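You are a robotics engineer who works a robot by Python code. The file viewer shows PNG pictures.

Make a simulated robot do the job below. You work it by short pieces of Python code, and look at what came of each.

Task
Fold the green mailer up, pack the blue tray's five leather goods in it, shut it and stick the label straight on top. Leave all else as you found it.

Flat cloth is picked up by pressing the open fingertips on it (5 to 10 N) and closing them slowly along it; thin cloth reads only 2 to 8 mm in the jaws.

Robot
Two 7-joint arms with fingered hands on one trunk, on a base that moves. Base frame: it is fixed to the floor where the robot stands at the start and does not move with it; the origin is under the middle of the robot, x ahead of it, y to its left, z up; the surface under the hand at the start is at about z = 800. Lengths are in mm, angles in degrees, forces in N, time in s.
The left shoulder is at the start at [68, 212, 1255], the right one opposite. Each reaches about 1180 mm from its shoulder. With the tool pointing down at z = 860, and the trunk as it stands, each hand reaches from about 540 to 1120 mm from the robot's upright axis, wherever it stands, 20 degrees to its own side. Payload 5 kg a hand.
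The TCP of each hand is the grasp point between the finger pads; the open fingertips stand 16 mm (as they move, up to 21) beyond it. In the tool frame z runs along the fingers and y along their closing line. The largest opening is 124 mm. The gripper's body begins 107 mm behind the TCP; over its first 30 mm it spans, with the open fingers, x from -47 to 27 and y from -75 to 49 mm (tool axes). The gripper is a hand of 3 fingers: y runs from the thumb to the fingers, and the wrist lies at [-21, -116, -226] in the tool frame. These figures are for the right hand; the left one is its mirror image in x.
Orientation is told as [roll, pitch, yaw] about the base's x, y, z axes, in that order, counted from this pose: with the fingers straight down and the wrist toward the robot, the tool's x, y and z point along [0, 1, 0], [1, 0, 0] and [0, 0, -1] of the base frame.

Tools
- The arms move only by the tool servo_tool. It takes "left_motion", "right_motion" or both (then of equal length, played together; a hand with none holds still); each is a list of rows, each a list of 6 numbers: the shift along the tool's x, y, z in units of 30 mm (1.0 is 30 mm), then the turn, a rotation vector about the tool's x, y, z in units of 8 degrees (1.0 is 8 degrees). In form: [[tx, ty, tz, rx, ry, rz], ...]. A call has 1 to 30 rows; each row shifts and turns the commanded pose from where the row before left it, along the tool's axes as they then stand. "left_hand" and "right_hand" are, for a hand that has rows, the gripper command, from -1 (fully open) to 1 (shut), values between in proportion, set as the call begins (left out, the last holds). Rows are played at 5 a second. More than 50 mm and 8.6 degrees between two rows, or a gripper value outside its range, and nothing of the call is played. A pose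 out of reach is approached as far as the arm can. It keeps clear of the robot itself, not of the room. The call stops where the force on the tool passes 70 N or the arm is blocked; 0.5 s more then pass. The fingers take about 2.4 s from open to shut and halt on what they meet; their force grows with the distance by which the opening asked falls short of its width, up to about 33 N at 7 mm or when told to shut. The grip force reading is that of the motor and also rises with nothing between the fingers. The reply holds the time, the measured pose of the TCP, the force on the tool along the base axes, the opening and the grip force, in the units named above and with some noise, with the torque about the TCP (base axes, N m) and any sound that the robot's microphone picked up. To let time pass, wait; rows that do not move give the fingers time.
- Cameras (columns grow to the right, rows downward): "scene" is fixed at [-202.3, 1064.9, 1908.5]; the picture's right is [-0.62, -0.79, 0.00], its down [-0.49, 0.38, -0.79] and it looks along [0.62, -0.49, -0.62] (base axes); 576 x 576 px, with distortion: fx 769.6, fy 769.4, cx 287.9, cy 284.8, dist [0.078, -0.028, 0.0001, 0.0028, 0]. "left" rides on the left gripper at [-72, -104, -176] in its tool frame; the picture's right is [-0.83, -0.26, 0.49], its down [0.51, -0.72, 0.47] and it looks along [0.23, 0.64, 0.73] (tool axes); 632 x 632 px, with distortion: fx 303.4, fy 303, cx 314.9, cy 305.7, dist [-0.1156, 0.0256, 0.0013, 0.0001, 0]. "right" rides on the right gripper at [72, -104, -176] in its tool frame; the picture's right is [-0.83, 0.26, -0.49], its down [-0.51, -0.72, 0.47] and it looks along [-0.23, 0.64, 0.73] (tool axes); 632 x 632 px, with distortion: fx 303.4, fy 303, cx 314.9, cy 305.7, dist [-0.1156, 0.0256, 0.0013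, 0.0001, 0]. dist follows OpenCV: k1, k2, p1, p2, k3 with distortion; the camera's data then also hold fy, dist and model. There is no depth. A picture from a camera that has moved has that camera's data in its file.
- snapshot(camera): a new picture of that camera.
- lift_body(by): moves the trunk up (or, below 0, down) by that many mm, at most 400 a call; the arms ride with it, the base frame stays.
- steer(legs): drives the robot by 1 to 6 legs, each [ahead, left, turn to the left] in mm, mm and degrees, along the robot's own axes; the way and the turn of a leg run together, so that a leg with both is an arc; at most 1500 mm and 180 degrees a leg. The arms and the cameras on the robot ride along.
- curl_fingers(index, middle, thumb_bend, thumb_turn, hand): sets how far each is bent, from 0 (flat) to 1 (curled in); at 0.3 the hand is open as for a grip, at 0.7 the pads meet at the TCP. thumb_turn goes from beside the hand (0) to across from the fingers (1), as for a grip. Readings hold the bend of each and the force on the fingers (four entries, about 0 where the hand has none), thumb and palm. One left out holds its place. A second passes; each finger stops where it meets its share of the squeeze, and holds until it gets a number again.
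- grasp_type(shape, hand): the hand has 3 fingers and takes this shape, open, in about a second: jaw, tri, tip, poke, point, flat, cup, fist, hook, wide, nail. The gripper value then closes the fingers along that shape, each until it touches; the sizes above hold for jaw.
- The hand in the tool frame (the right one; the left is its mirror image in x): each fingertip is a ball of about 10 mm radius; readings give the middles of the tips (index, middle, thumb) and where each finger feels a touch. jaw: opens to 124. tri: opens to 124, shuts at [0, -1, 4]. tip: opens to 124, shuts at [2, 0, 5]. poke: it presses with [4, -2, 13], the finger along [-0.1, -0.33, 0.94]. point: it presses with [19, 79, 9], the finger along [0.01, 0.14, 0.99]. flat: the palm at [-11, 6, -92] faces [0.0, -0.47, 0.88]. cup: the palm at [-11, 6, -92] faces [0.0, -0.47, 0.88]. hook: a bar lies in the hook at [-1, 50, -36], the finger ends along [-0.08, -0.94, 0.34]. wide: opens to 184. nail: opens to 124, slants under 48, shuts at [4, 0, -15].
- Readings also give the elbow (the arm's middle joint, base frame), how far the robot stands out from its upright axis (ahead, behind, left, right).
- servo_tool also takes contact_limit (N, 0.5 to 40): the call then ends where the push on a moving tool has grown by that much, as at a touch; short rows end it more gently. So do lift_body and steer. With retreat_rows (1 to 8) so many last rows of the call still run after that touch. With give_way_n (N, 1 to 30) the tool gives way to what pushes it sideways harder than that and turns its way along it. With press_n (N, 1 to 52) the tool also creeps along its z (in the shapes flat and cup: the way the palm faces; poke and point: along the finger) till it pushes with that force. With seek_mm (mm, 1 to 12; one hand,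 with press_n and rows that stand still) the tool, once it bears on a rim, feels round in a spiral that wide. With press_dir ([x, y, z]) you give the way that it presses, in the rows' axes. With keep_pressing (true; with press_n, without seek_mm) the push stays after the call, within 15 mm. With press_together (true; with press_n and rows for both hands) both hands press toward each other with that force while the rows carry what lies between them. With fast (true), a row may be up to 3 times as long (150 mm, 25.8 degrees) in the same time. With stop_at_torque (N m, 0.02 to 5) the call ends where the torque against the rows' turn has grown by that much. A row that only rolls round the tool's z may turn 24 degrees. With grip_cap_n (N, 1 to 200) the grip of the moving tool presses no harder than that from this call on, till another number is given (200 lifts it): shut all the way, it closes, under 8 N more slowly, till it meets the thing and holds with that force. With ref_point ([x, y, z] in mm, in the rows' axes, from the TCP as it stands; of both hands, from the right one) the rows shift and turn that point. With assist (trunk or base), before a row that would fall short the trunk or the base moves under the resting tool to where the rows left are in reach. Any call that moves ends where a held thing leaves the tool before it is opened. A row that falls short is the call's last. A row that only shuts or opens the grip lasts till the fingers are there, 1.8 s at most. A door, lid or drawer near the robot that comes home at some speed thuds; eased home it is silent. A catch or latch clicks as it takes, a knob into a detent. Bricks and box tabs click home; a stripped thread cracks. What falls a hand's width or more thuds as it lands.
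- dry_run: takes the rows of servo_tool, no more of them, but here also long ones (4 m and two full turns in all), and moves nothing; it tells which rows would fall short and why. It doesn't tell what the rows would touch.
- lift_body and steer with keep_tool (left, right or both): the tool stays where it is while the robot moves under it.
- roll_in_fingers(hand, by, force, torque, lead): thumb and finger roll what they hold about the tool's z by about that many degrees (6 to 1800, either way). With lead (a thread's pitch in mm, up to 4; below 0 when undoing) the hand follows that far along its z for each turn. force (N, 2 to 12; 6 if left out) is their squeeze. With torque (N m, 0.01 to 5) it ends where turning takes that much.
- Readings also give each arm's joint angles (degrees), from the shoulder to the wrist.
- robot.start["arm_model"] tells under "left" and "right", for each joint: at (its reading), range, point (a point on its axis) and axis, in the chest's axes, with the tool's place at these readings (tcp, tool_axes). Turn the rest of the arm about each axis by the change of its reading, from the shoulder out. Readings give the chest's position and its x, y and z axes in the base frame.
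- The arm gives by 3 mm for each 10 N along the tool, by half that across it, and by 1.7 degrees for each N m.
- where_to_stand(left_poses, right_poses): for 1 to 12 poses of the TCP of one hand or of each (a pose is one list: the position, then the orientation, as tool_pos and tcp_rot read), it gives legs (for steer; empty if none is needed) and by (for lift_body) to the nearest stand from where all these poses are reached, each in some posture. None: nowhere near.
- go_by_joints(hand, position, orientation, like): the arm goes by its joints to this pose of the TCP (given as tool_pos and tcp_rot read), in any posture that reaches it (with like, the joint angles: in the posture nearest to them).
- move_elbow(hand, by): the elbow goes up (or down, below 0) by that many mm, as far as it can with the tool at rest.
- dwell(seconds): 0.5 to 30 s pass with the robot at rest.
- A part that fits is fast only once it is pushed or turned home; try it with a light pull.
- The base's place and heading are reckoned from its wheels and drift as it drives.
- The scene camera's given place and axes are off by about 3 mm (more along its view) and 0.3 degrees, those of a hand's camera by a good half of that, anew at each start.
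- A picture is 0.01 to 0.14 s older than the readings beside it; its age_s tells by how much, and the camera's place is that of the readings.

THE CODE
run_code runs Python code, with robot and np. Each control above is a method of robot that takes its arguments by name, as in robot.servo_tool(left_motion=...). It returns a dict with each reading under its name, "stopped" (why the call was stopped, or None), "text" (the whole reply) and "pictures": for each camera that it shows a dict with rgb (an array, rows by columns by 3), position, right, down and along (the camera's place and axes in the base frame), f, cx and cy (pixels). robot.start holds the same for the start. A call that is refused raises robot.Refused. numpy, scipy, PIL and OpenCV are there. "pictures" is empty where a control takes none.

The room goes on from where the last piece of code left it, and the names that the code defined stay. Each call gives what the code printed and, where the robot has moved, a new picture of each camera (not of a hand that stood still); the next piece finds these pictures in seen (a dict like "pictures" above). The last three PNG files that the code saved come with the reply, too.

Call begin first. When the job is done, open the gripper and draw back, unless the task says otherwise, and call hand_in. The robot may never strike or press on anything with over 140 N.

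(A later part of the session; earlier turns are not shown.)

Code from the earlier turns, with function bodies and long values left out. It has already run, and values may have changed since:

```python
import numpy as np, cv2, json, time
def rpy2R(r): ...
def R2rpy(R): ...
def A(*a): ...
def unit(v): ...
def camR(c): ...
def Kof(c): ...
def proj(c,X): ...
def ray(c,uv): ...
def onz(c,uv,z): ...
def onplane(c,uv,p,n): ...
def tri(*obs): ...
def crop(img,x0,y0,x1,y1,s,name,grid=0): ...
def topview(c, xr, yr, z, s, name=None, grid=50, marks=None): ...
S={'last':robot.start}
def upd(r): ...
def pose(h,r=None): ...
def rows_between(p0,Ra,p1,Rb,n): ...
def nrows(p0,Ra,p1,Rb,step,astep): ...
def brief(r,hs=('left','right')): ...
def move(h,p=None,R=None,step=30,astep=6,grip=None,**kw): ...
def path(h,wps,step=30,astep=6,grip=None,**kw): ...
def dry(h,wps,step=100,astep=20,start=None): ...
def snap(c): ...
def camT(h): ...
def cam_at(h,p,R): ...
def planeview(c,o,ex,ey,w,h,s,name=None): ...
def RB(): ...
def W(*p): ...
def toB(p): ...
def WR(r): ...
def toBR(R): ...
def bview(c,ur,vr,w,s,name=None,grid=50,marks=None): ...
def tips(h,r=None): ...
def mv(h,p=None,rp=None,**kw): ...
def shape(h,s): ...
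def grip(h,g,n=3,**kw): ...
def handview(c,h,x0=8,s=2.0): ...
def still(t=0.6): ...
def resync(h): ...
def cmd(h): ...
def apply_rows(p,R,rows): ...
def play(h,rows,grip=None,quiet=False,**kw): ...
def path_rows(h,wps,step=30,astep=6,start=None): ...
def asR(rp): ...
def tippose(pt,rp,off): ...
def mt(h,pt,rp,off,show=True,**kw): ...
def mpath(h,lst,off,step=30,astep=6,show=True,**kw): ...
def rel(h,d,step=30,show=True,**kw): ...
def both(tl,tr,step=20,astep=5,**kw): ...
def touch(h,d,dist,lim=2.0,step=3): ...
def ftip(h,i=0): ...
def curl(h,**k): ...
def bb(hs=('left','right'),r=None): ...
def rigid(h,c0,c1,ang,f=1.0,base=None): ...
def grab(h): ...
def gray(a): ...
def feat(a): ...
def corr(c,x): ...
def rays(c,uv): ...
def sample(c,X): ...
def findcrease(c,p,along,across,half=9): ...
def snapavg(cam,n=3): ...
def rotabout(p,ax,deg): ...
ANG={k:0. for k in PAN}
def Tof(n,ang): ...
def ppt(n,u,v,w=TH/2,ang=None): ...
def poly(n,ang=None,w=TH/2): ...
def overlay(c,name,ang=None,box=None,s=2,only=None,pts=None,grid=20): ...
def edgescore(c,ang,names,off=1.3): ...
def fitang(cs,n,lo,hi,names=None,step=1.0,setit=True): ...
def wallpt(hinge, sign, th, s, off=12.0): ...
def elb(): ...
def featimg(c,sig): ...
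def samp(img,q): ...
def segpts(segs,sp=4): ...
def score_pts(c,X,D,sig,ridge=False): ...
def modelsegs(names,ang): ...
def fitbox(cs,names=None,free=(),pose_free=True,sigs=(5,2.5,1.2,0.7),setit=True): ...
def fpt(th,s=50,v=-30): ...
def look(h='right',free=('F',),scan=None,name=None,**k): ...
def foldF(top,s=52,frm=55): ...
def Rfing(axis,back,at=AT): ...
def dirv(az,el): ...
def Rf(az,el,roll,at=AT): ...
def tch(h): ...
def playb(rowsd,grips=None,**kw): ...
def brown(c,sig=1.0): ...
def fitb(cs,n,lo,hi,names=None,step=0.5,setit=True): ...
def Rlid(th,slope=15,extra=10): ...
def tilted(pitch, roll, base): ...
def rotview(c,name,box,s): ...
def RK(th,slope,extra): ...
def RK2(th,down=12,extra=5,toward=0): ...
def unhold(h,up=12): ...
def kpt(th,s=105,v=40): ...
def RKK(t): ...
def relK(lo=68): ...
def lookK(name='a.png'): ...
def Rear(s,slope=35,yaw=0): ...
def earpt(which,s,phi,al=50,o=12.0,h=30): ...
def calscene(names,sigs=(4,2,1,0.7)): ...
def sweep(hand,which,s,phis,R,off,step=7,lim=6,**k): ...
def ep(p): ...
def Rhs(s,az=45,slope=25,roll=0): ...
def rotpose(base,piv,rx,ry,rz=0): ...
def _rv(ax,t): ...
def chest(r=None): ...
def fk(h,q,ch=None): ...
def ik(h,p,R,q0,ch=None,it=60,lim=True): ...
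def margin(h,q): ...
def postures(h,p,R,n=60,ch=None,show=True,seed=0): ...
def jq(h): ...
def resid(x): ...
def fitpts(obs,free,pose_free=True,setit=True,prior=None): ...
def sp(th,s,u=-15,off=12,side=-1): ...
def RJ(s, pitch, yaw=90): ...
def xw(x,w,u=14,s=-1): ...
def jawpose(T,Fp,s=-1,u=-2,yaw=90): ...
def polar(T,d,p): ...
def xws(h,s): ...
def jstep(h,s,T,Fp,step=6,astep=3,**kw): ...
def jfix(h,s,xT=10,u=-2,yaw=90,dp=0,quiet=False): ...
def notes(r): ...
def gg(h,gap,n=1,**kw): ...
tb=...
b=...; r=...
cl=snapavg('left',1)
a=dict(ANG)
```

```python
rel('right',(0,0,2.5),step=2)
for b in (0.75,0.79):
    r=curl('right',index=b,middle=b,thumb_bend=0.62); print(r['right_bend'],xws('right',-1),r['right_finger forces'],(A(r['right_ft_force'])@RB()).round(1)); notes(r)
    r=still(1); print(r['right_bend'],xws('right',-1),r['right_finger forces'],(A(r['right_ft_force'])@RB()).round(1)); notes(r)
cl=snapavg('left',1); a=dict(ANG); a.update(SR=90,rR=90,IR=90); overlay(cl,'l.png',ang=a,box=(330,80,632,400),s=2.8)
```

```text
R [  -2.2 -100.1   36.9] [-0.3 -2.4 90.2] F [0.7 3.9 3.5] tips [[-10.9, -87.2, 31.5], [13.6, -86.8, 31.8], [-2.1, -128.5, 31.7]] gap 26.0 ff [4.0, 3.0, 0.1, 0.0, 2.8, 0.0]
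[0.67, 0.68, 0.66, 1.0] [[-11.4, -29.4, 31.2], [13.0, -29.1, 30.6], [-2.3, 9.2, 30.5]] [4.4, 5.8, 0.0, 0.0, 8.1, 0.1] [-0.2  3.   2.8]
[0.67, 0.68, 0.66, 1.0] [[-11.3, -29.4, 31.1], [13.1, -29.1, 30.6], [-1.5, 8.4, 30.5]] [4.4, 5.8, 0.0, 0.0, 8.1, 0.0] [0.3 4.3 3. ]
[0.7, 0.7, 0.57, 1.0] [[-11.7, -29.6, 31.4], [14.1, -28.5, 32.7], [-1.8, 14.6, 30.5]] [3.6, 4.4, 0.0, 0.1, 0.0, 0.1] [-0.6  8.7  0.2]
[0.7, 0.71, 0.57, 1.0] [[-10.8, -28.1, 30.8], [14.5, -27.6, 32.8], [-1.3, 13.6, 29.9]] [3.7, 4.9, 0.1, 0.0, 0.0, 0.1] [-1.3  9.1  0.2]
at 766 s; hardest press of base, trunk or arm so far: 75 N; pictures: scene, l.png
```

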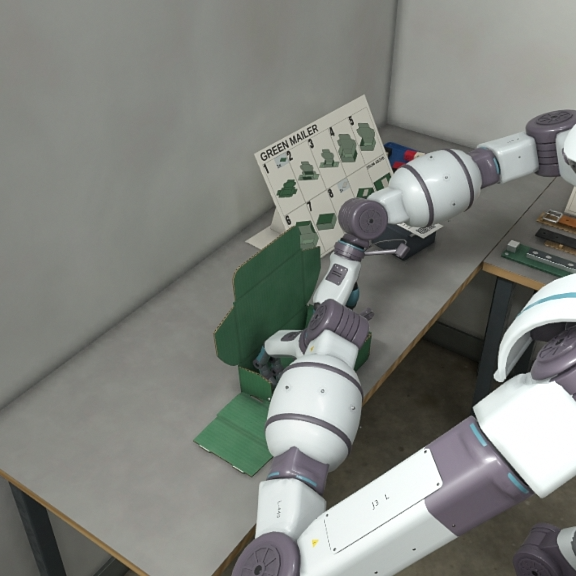

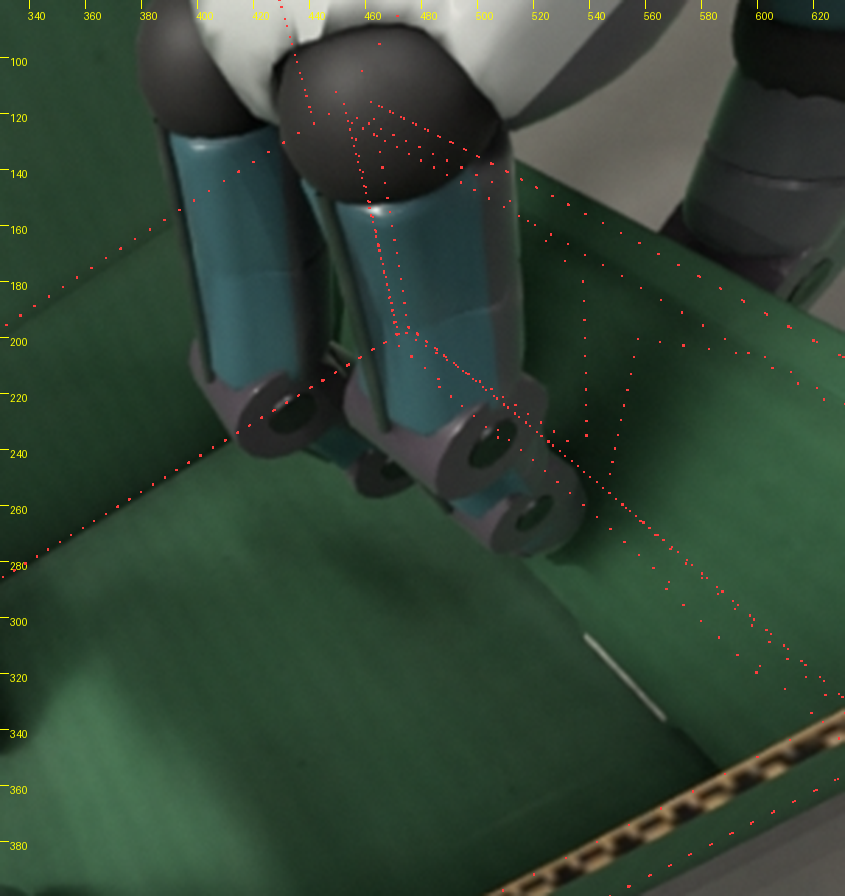

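```python
cl=snapavg('left',3); cr=snapavg('right',3)
crop(cl,480,230,632,382,6,'l2.png',grid=10)
for z in (2.3,5,8):
    print(z,[toB(onz(cl,uv,800+z)).round(1) for uv in ((538,306),(567,337))])
a=dict(ANG); a.update(SR=90,rR=81,IR=81); overlay(cr,'r.png',ang=a,box=(180,250,400,470),s=4); crop(cr,180,250,400,470,4,'r2.png',grid=20)
```

```text
2.3 [array([-28.6, -90.8,   2.3]), array([-52.4, -90.6,   2.3])]
5 [array([-29.7, -89.7,   5. ]), array([-53.1, -89.6,   5. ])]
8 [array([-30.8, -88.6,   8. ]), array([-53.9, -88.4,   8. ])]
at 766 s; hardest press of base, trunk or arm so far: 75 N; pictures: l2.png, r.png, r2.png
```

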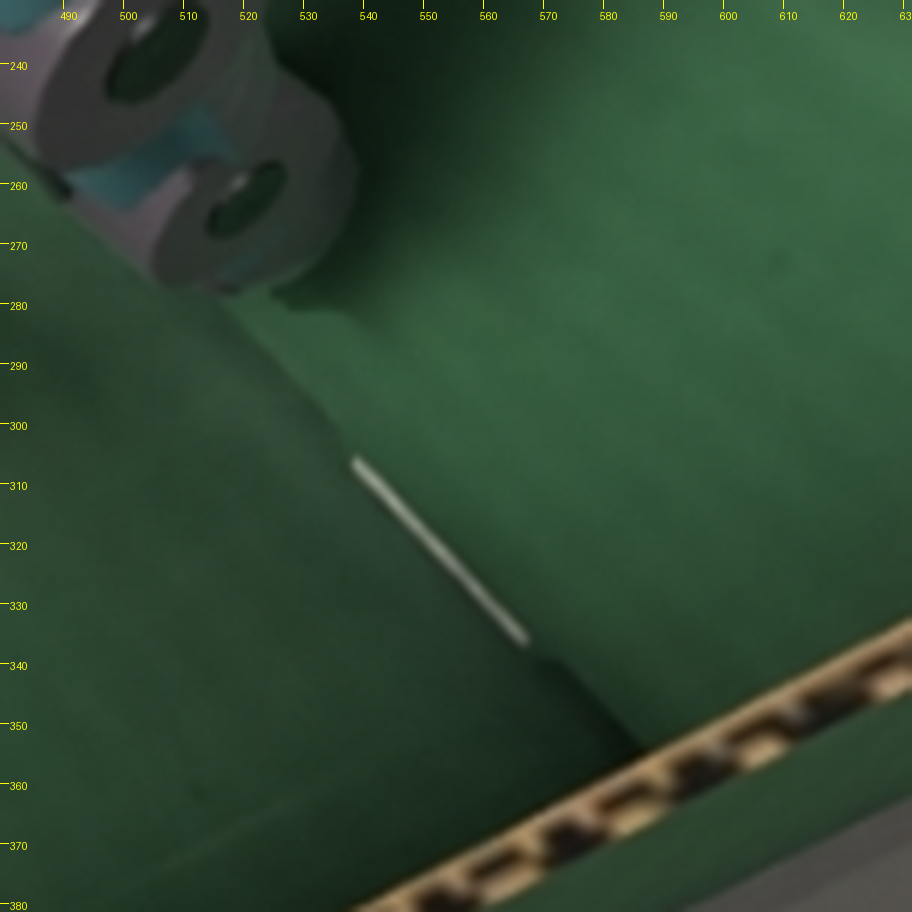

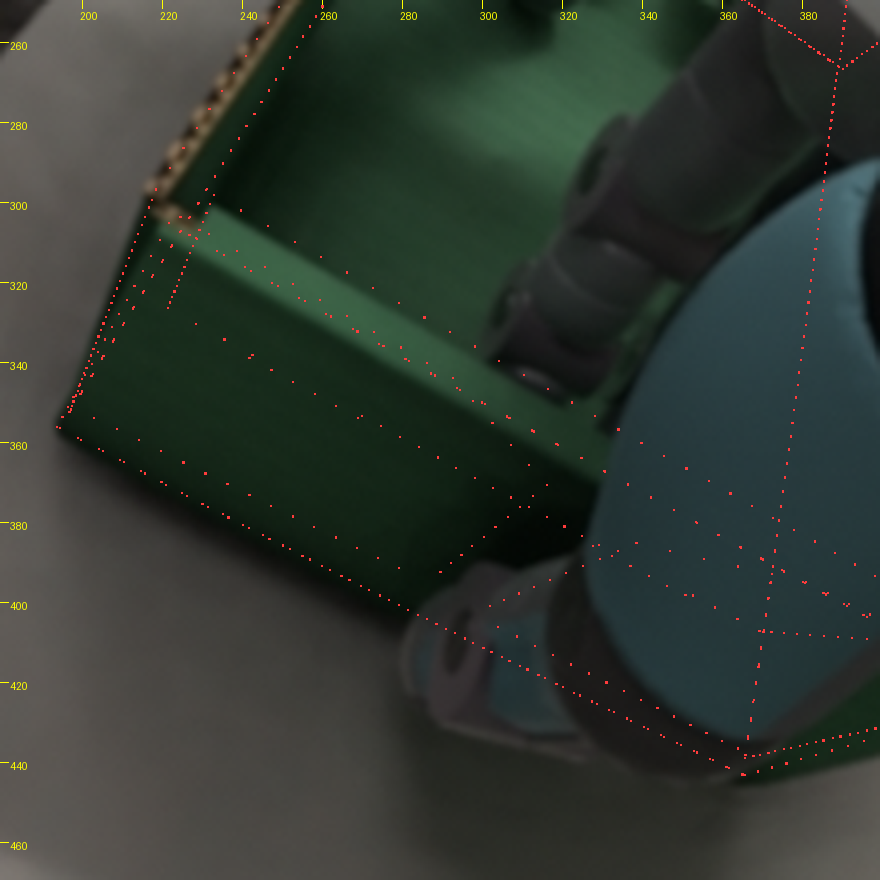

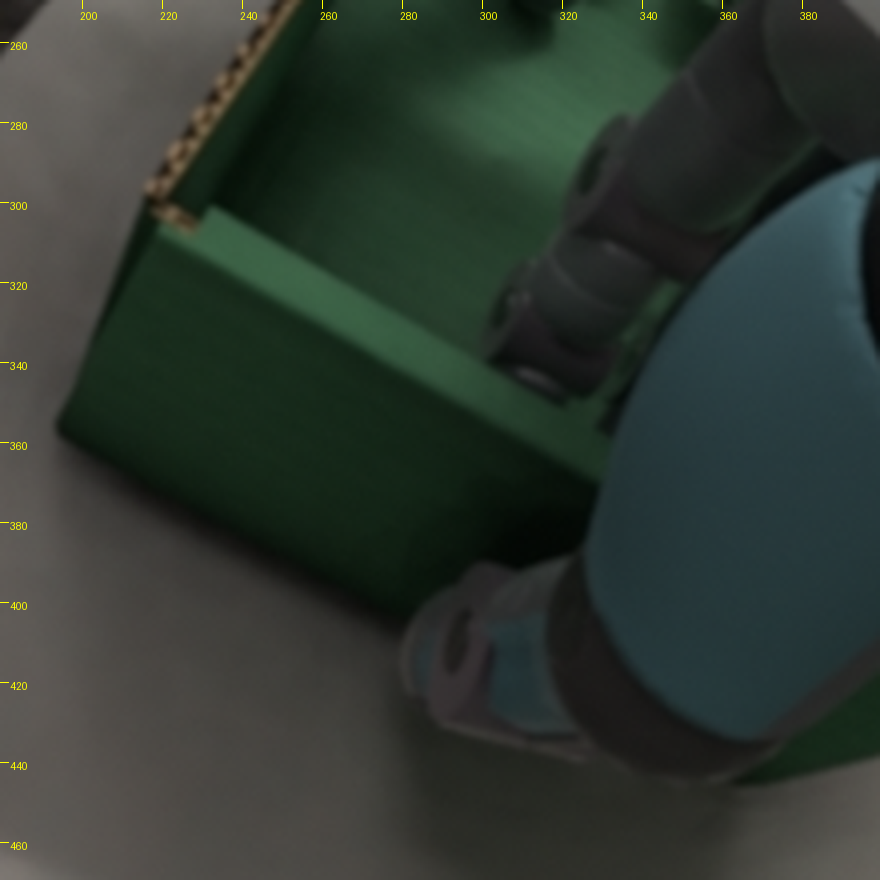

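```python
r=curl('right',index=0.62,middle=0.62); r=still(1); print(r['right_bend'],xws('right',-1),r['right_finger forces'])
resync('right')
t=np.array(S['last']['right_fingertips']); th=t[2]
R=RB()@RJ(-1,-12,90); P=W(-2,-(118.3+13),30)-R@A(0,th[1],th[2])
r=move('right',P,R,step=3,astep=2,quiet=True,grip_cap_n=30); print(xws('right',-1),r['right_finger forces'],(A(r['right_ft_force'])@RB()).round(1),r['stopped'],r['right_shape'])
def rep(h='right',s=-1):
    r=S['last']; print(r[h+'_bend'],xws(h,s),[r[h+'_finger forces'][i] for i in (0,1,4)],(A(r[h+'_ft_force'])@RB()).round(1),r['stopped'] or ''); notes(r)
for b in (0.70,0.76,0.82):
    curl('right',index=b,middle=b,thumb_bend=0.65); rep(); still(1); rep()
cl=snapavg('left',1); a=dict(ANG); a.update(SR=90,rR=90,IR=90); overlay(cl,'l.png',ang=a,box=(330,80,632,400),s=2.8)
```

```text
[0.62, 0.64, 0.58, 1.0] [[-8.8, -36.4, 30.1], [16.8, -36.4, 31.0], [0.4, 17.6, 27.9]] [0.8, 0.2, 0.0, 0.0, 0.0, 0.1]
[[-14.8, -42.4, 20.1], [13.3, -40.9, 20.8], [-4.1, 12.3, 32.0]] [0.0, 0.5, 0.0, 0.1, 0.7, 0.0] [ 0.2 -0.3 -0.7] None fingers
[0.64, 0.65, 0.63, 1.0] [[-10.6, -33.1, 21.0], [12.5, -34.3, 22.3], [-4.1, 10.1, 31.9]] [9.5, 2.3, 15.2] [ 0.7 -3.9  5.2] 
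[0.64, 0.65, 0.63, 1.0] [[-10.7, -33.1, 21.1], [12.4, -34.3, 22.4], [-4.2, 10.1, 31.7]] [9.2, 2.3, 15.1] [ 1.2 -5.1  6.4] 
[0.69, 0.7, 0.63, 1.0] [[-12.5, -25.8, 21.6], [11.4, -25.7, 22.7], [-3.5, 8.0, 29.8]] [4.4, 7.5, 23.5] [ -0.2 -10.    3.7] 
[0.7, 0.7, 0.63, 1.0] [[-12.4, -25.2, 21.3], [11.6, -24.8, 22.5], [-3.5, 8.6, 29.8]] [3.8, 6.7, 23.3] [ -1.1 -12.1   4.1] 
[0.72, 0.72, 0.67, 1.0] [[-11.9, -21.0, 26.1], [10.1, -20.6, 27.2], [-3.1, 8.6, 29.0]] [4.3, 7.8, 25.1] [ -0.5 -13.1   4.2] 
[0.72, 0.72, 0.66, 1.0] [[-10.1, -21.1, 27.1], [11.9, -20.7, 28.2], [-1.7, 7.5, 29.7]] [4.1, 7.1, 24.6] [ -0.5 -13.7   4.4]
at 777 s; hardest press of base, trunk or arm so far: 75 N; pictures: scene, right, l.png
```

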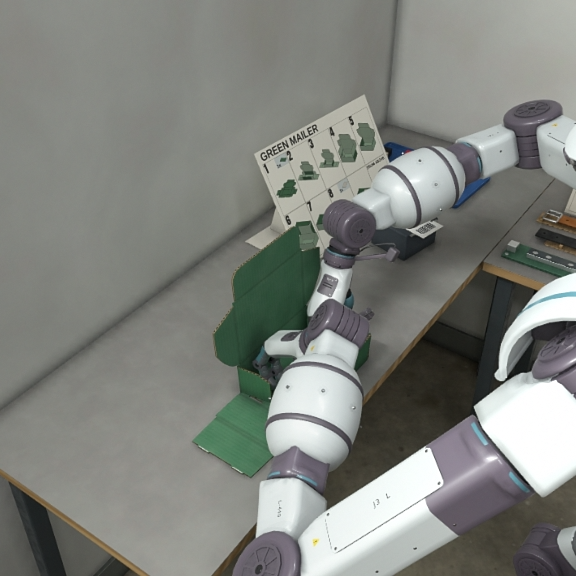

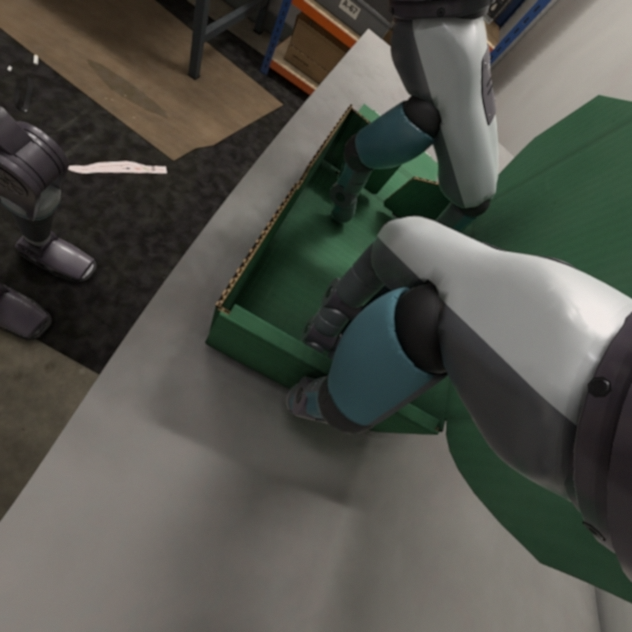

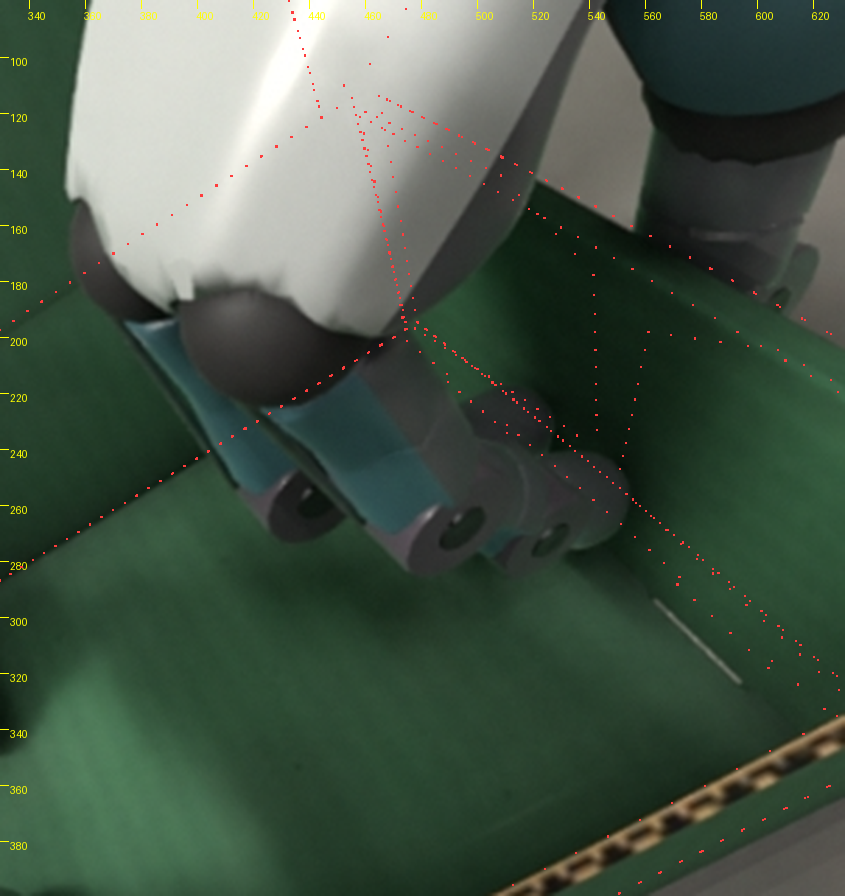

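```python
for k in range(4):
    r=rel('right',(0,-2.5,-0.5),step=2.5,show=False); rep()
    if 'click' in r['text'].lower(): break
still(0.6); rep(); bb('left')
cl=snapavg('left',2); a=dict(ANG); a.update(SR=90,rR=90,IR=90); overlay(cl,'l.png',ang=a,box=(330,80,632,400),s=2.8)
```

```text
[0.72, 0.72, 0.65, 1.0] [[-13.3, -19.6, 26.2], [9.1, -17.9, 28.7], [-4.8, 6.5, 29.4]] [3.7, 7.0, 22.1] [  0.7 -10.6   5. ] 
[0.72, 0.72, 0.65, 1.0] [[-13.0, -17.4, 25.4], [9.2, -17.4, 28.7], [-5.7, 6.5, 28.9]] [4.8, 8.7, 21.3] [-1.2 -8.1  4.4] 
[0.72, 0.72, 0.66, 1.0] [[-10.6, -18.6, 27.4], [11.4, -18.3, 29.2], [-2.1, 5.2, 30.2]] [6.0, 11.0, 20.6] [-1.8 -4.5  5.6] 
[0.72, 0.73, 0.63, 1.0] [[-12.0, -17.2, 24.5], [10.1, -17.6, 27.1], [-2.6, 8.9, 28.1]] [3.6, 6.7, 3.1] [-0.8  7.3  1.2] 
[0.72, 0.73, 0.65, 1.0] [[-13.1, -17.6, 25.7], [9.8, -16.5, 25.9], [-4.8, 7.7, 29.1]] [4.5, 8.4, 6.4] [0.1 7.  0.6] 
L [-2.1 55.3 18.5] [-0.2 -0.4  0. ] F [ 0.   0.8 16.4] tips [[28.1, 46.5, 14.6], [28.7, 70.2, 14.5], [-31.1, 55.4, 16.3]] gap 44.4 ff [6.4, 2.4, 0.0, 0.0, 8.1, 0.0]
at 780 s; hardest press of base, trunk or arm so far: 75 N; pictures: scene, l.png
```

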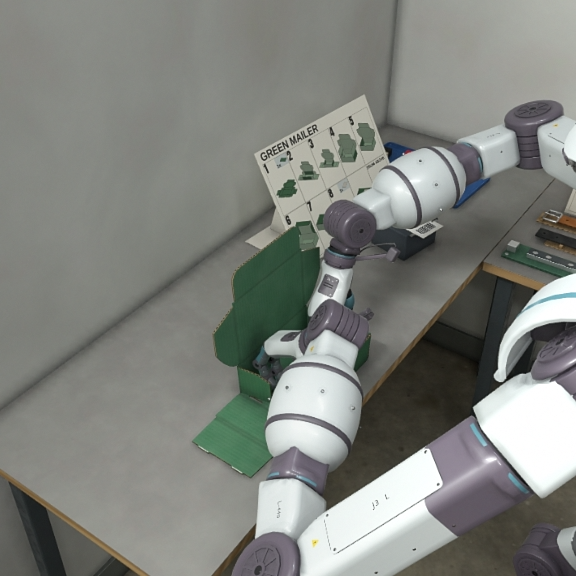

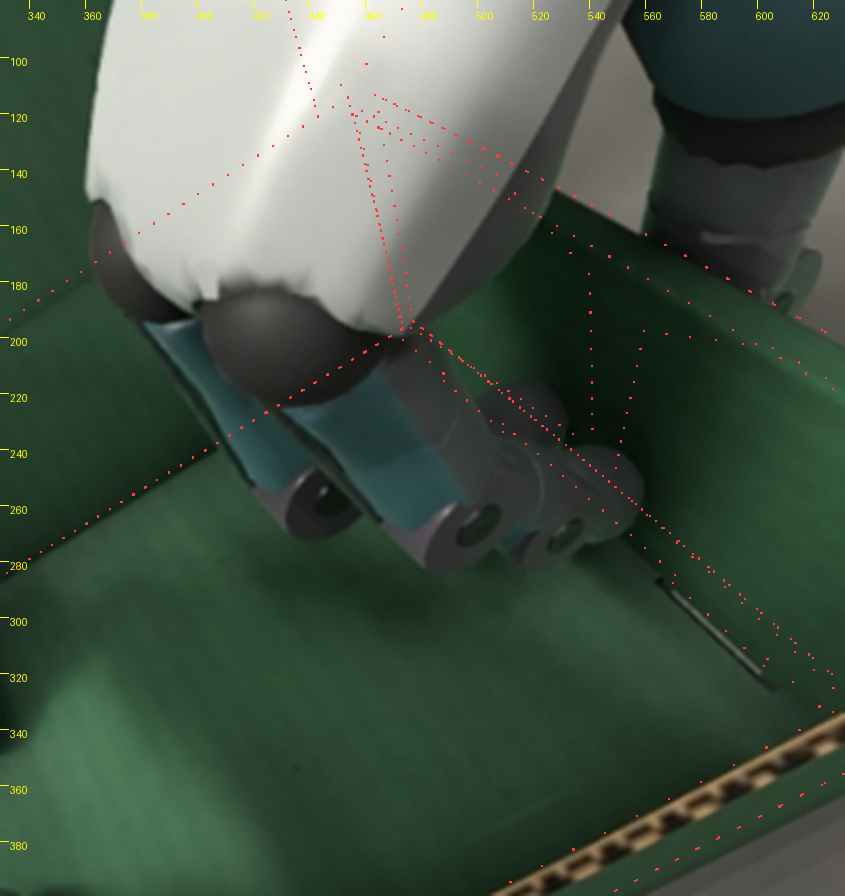

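```python
resync('right')
R=RB()@RJ(-1,-3,90); P=W(-2,-(118.3-4),28)
r=move('right',P,R,step=2,astep=2,quiet=True,grip=1.0); rep()
r=still(1); rep(); print(r['text'])
cl=snapavg('left',2); a=dict(ANG); a.update(SR=90,rR=90,IR=90); crop(cl,430,180,632,382,4.4,'l.png',grid=20)
```

```text
[0.7, 0.7, 0.67, 1.0] [[-6.5, -13.2, 24.9], [16.3, -14.0, 25.5], [-0.2, 9.7, 27.6]] [20.5, 13.7, 24.6] [-3.1  9.5  0.9] 
  NOTE: heard: click, click
[0.7, 0.7, 0.67, 1.0] [[-7.6, -12.9, 25.4], [14.9, -14.0, 26.0], [-0.1, 9.6, 27.6]] [19.7, 14.0, 24.2] [-1.5  9.6  0.8] 
time_s: 783.2
left_tool_pos: [646.1, 397.3, 818.9]
left_tcp_rot: [-0.4, -0.4, 15.6]
left_ft_force: [3.2, -5.4, 15.6]
left_mean force: [2.96, -3.72, 15.17]
left_still pressing with: 16
left_moment: [-0.12, -0.09, -0.05]
left_finger_gap: 44.6
left_finger_force: 0.8
left_shape: jaw
left_bend: [0.57, 0.56, 0.55, 1.0]
left_finger forces: [5.4, 2.7, 0.1, 0.0, 7.5, 0.0]
left_fingertips: [[-8.2, 30.8, 4.1], [14.9, 30.8, 4.2], [-2.4, -29.1, 2.4]]
left_touch: [[-13.6, 31.9, 16.1], [12.7, 28.8, 15.1], [-7.3, -32.9, 14.9]]
left_joint angles: [63.0, 40.1, -59.9, 125.3, 19.0, -88.5, 65.5]
left_elbow: [247.0, 718.5, 957.5]
right_tool_pos: [692.5, 236.9, 829.4]
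right_tcp_rot: [0.1, 2.7, 105.9]
right_ft_force: [-4.0, 8.8, 0.8]
right_mean force: [-5.39, 8.05, 2.09]
right_moment: [0.01, 0.01, 0.11]
right_finger_gap: 5.6
right_finger_force: 29.7
right_shape: jaw
right_bend: [0.7, 0.7, 0.67, 1.0]
right_finger forces: [19.7, 14.0, 0.0, 0.0, 24.2, 0.1]
right_fingertips: [[6.5, 8.8, 3.6], [-16.0, 9.8, 2.9], [-0.9, -13.8, 2.5]]
right_touch: [[6.1, 2.9, 3.8], [-16.4, 3.1, 4.7], [-0.8, -6.9, 3.2]]
right_joint angles: [98.0, 50.3, -91.9, 108.9, 95.1, -50.3, -38.6]
right_elbow: [609.3, -271.0, 1152.7]
trunk travel left (down, up): [-449.0, 115.0]
robot x, y, heading: [83.3, 156.4, 16.3]
stands out: [694.0, 260.0, 587.0, 637.0]
chest position: [130.7, 169.5, 1263.5]
chest axes: [[0.8645, 0.2534, -0.4341], [-0.2814, 0.9596, -0.0004], [0.4165, 0.1225, 0.9008]]
hardest press of base, trunk or arm so far: 75 N
stops so far: 1
at 783 s; hardest press of base, trunk or arm so far: 75 N; pictures: scene, right, l.png
```

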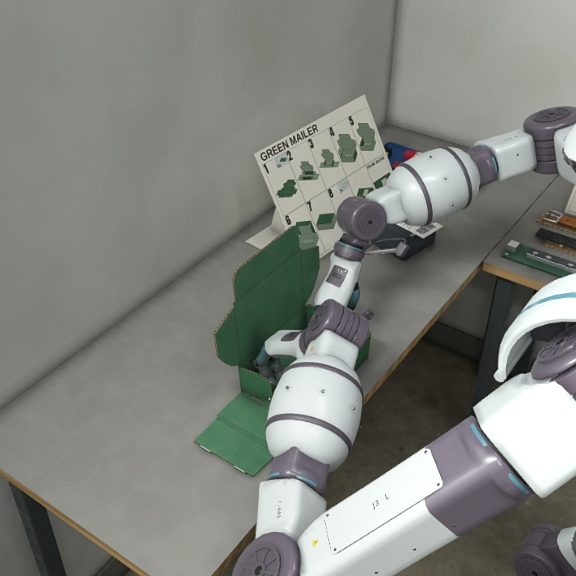

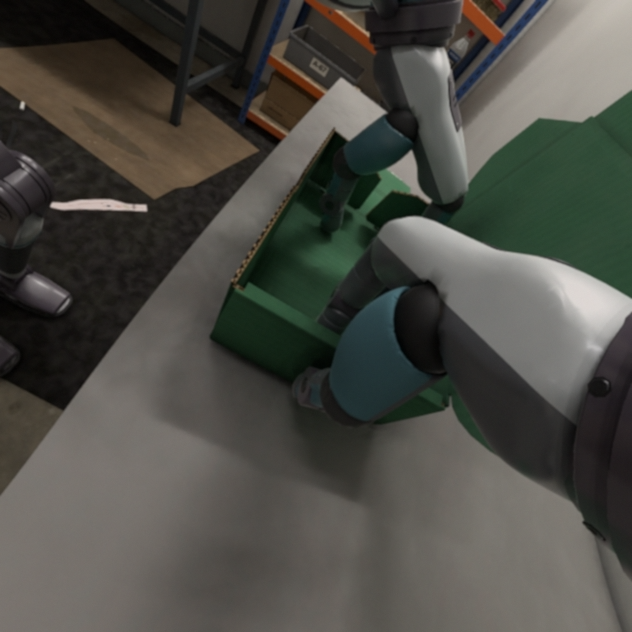

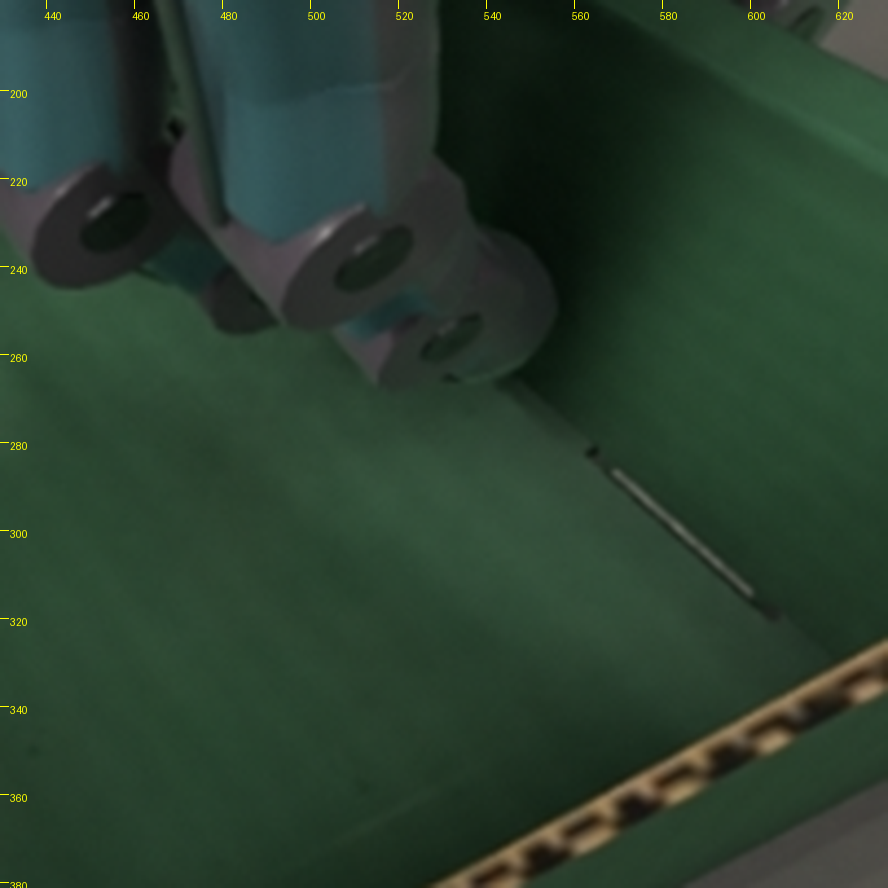

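```python
gg('right',50,n=4); rep()
rel('right',(0,0,100),step=15)
cl=snapavg('left',2); cr=snapavg('right',2)
ANG.update(SR=90,rR=90,IR=90,eKR=90,eFR=90)
fitbox([cl,cr],['base','F','K','lid','wL','wR','SL','IL'],free=['F','K'],sigs=(1.2,0.7))
overlay(cl,'l.png',s=1.4); overlay(cr,'r.png',s=1.4)
```

```text
[0.54, 0.54, 0.54, 1.0] [[-10.5, -37.9, 22.6], [14.8, -37.5, 21.7], [-1.1, 32.4, 26.2]] [0.1, 0.1, 0.0] [ 0.2 -0.7  0.3] 
R [  -2.3 -116.6  128. ] [ 0.4  3.  89.5] F [ 0.4 -0.1  0.2] tips [[-11.3, -82.3, 121.4], [13.9, -82.9, 120.3], [-2.7, -152.7, 125.1]] gap 48.5 ff [0.1, 0.0, 0.0, 0.0, 0.0, 0.0]
fit (array([-0.9, -1.5]), np.float64(0.56)) {'F': 87.8, 'K': 84.7} score 230.7
at 788 s; hardest press of base, trunk or arm so far: 75 N; pictures: scene, right, l.png, r.png
```

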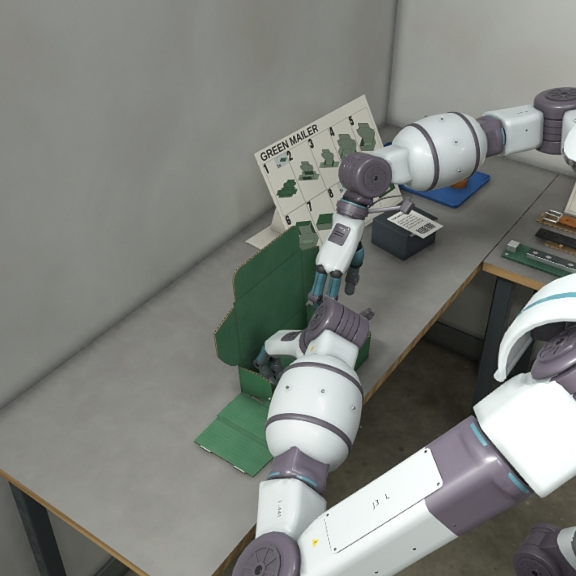

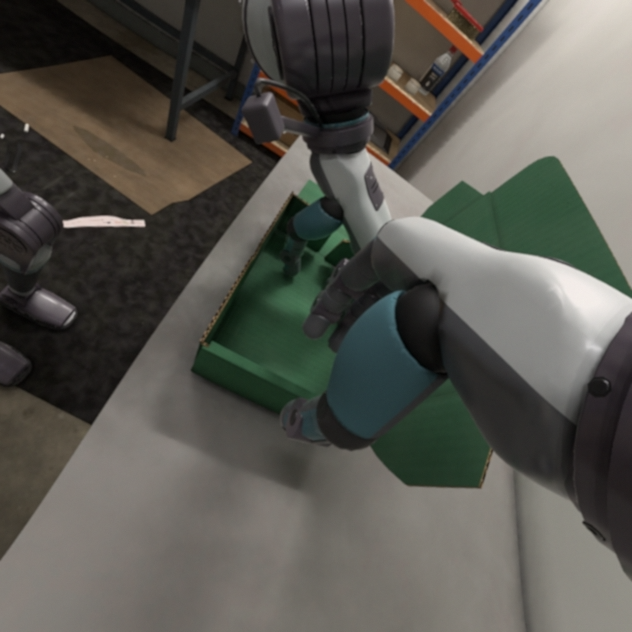

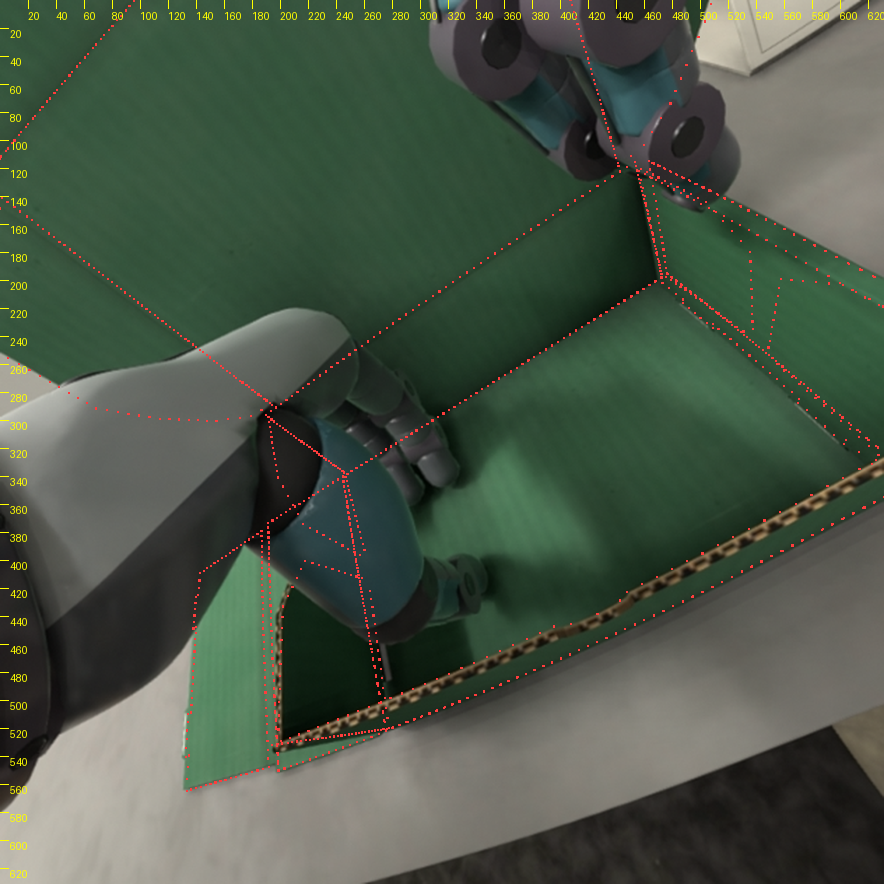

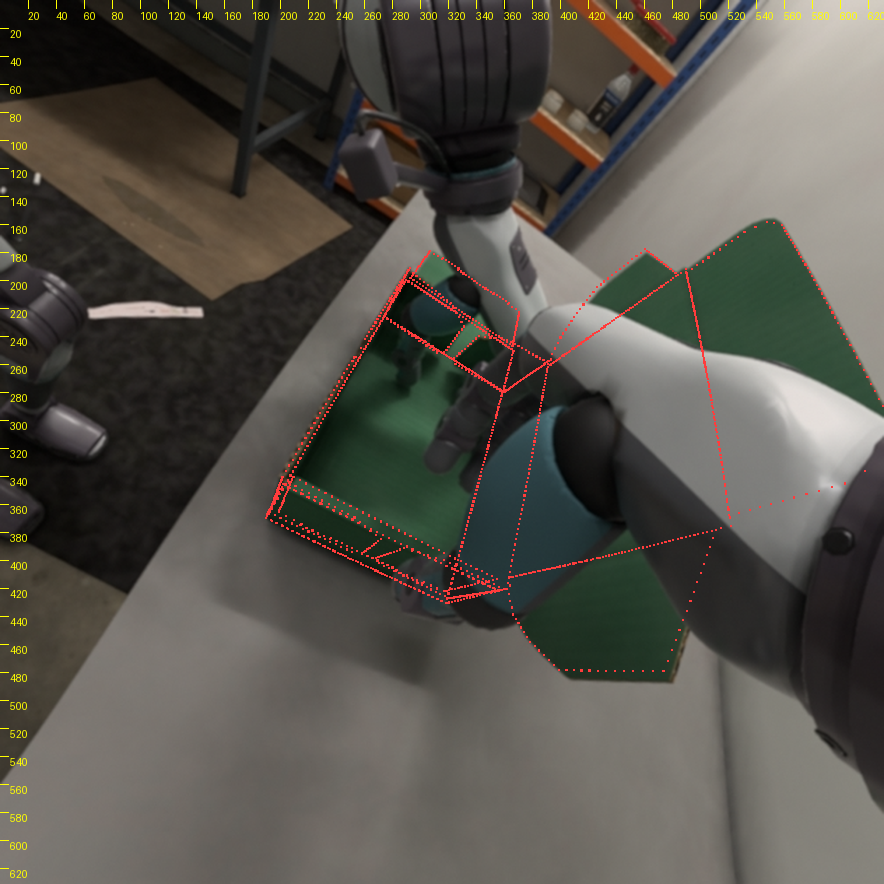

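```python
unhold('left'); mv('left',(-10,55,130),(0,0,0),step=20)
RPL=Rear(1,32,15); offL=A(15,130.6,-23.3)
print(jq('left'))
postures('left',*tippose((-10,240,16),RPL,offL),n=40)
print('palm down'); postures('left',*tippose((14,200,95),RJ(1,25,72),offL),n=30)
print('jaw'); postures('left',*jawpose((12,24),(-18,22),1)[:2],n=30)
```

```text
(resync left 8.7 0.4 )
L [-11.2  55.2 130. ] [-0.  -0.3 -0.1] F [ 0.5 -0.  -0.4] tips [[21.0, 47.5, 124.7], [22.1, 70.3, 125.0], [-45.8, 55.5, 126.3]] gap 47.1 ff [0.0, 0.0, 0.0, 0.1, 0.0, 0.0]
[  70.3   38.7  -54.6  132.2   28.3 -101.4   65.4]
[  37.    8.   32.  107.   81. -115.  116.] m 0 elbow [-418.  279.   -1.] wrist [-84. 492. 196.]
[ 37.   8.  32. 107. -99. 115. -64.] m 0 elbow [-418.  279.   -1.] wrist [-84. 492. 196.]
[ 28.  27.  18. 107. -84.  93. -64.] m 22 elbow [-491.  421.   35.] wrist [-84. 492. 196.]
[ 23.  51.   1. 107. -65.  67. -71.] m 37 elbow [-519.  566.  154.] wrist [-84. 492. 197.]
[ 31.  71. -24. 107. -42.  50. -86.] m 37 elbow [-491.  640.  290.] wrist [-84. 492. 196.]
[ 82.  81. -85. 107. 162. -42.  75.] m 2 elbow [-445.  659.  394.] wrist [-84. 492. 197.]
[ 135.   75. -147.  107.    6.   40. -125.] m 0 elbow [-392.  649.  474.] wrist [-84. 492. 197.]
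[ -45.  106.   32.  107.    6.   40. -126.] m 21 elbow [-391.  648.  475.] wrist [-84. 492. 196.]
[ -37.  110.   21.  107. -164.  -41.   46.] m 0 elbow [-368.  638.  504.] wrist [-84. 492. 196.]
palm down
[  37.    7.   32.  104. -110.  115.  110.] m 0 elbow [-416.  274.   -2.] wrist [-75. 496. 174.]
[ 24.  44.   4. 104. -79.  74. 113.] m 40 elbow [-513.  528.  112.] wrist [-75. 496. 174.]
[ 29.  65. -18. 104. 122. -53. -76.] m 40 elbow [-495.  621.  243.] wrist [-75. 496. 174.]
[ 46.  75. -44. 104. -43.  43.  93.] m 40 elbow [-464.  648.  323.] wrist [-75. 496. 174.]
[-64. 104.  53. 104. -10.  35.  68.] m 2 elbow [-399.  651.  434.] wrist [-75. 496. 174.]
[-49. 108.  34. 104.   3.  35.  57.] m 17 elbow [-372.  642.  469.] wrist [-75. 496. 174.]
[ 131.   72. -147.  104.    4.   35.   56.] m 0 elbow [-370.  641.  471.] wrist [-75. 496. 174.]
[132.   7. 147. 104.  92.  92.   5.] m 0 elbow [-77. 269. 555.] wrist [-75. 496. 174.]
[ -36.  144.  -10.  104. -115.  -58. -168.] m 3 elbow [-185.  480.  603.] wrist [-75. 496. 174.]
jaw
[  45.   10.   -5.  109. -129.  115.  120.] m 0 elbow [-350.  275.   22.] wrist [ 19. 216. 259.]
[  46.   18.  -12.  109.   59. -108.  -55.] m 7 elbow [-346.  337.   40.] wrist [ 19. 216. 259.]
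[  58.   40.  -38.  109. -103.   84.  135.] m 31 elbow [-314.  486.  150.] wrist [ 19. 216. 259.]
[ 77.  51. -64. 109.  87. -66. -42.] m 35 elbow [-278.  544.  261.] wrist [ 19. 216. 259.]
[-52. 134.  48. 109. -61.  31. 127.] m 13 elbow [-191.  518.  505.] wrist [ 19. 216. 259.]
[-51. 135.  47. 109. 120. -30. -54.] m 12 elbow [-189.  515.  510.] wrist [ 19. 216. 259.]
at 790 s; hardest press of base, trunk or arm so far: 75 N; pictures: scene, left
```

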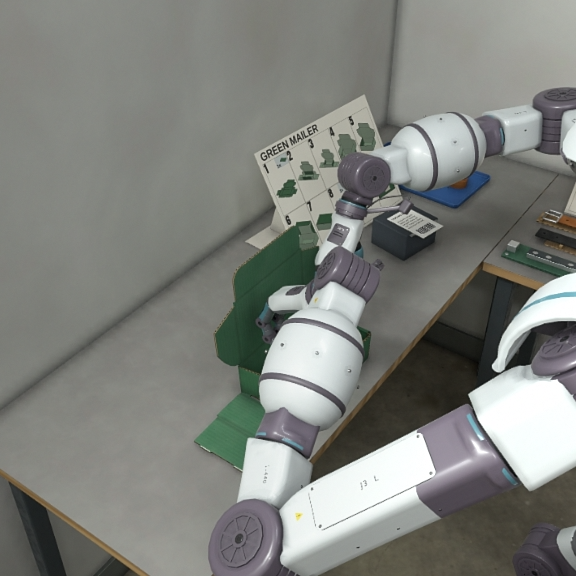

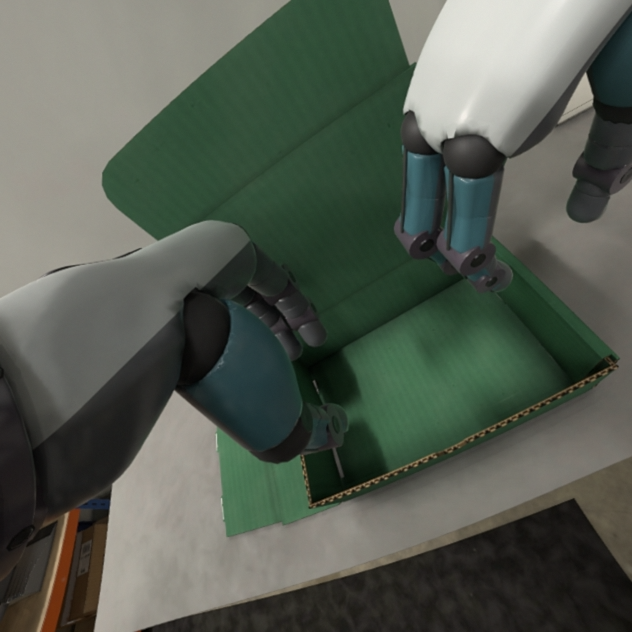

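```python
mv('left',(-20,150,150),(0,0,0),step=25)
mv('left',(-20,260,150),(0,0,0),step=25)
cl=snapavg('left',2); cs=snapavg('scene',2)
fitbox([cl],['base','F','K','lid','wL','wR','SL','IL'],free=['F','K'],sigs=(1.2,0.7))
print(fitb([cl],'F',80,95,['F']),fitb([cl],'eKL',75,110), fitb([cl],'eFL',75,110))
overlay(cl,'l.png',box=(250,100,632,482),s=2.4)
```

```text
L [-21.2 149.6 148.7] [-0.1 -0.3 -0.1] F [ 0.6  0.5 -0.9] tips [[11.0, 141.8, 143.4], [12.1, 164.6, 143.6], [-55.8, 149.8, 145.0]] gap 47.1 ff [0.0, 0.1, 0.1, 0.0, 0.0, 0.0]
L [-22.6 260.4 150.6] [ 0.  -0.2 -0.1] F [-0.4 -0.1 -0.1] tips [[9.6, 252.6, 145.2], [10.7, 275.4, 145.5], [-57.2, 260.7, 147.0]] gap 47.1 ff [0.0, 0.0, 0.1, 0.0, 0.0, 0.0]
fit (array([ 0.3, -0.3]), np.float64(0.1)) {'F': 88.1, 'K': 86.0} score 151.5
('F', 86.5, 1.23, -0.1) ('eKL', 99.0, 2.65, -0.09) ('eFL', 94.5, 1.99, -0.05)
at 793 s; hardest press of base, trunk or arm so far: 75 N; pictures: scene, left, l.png
```

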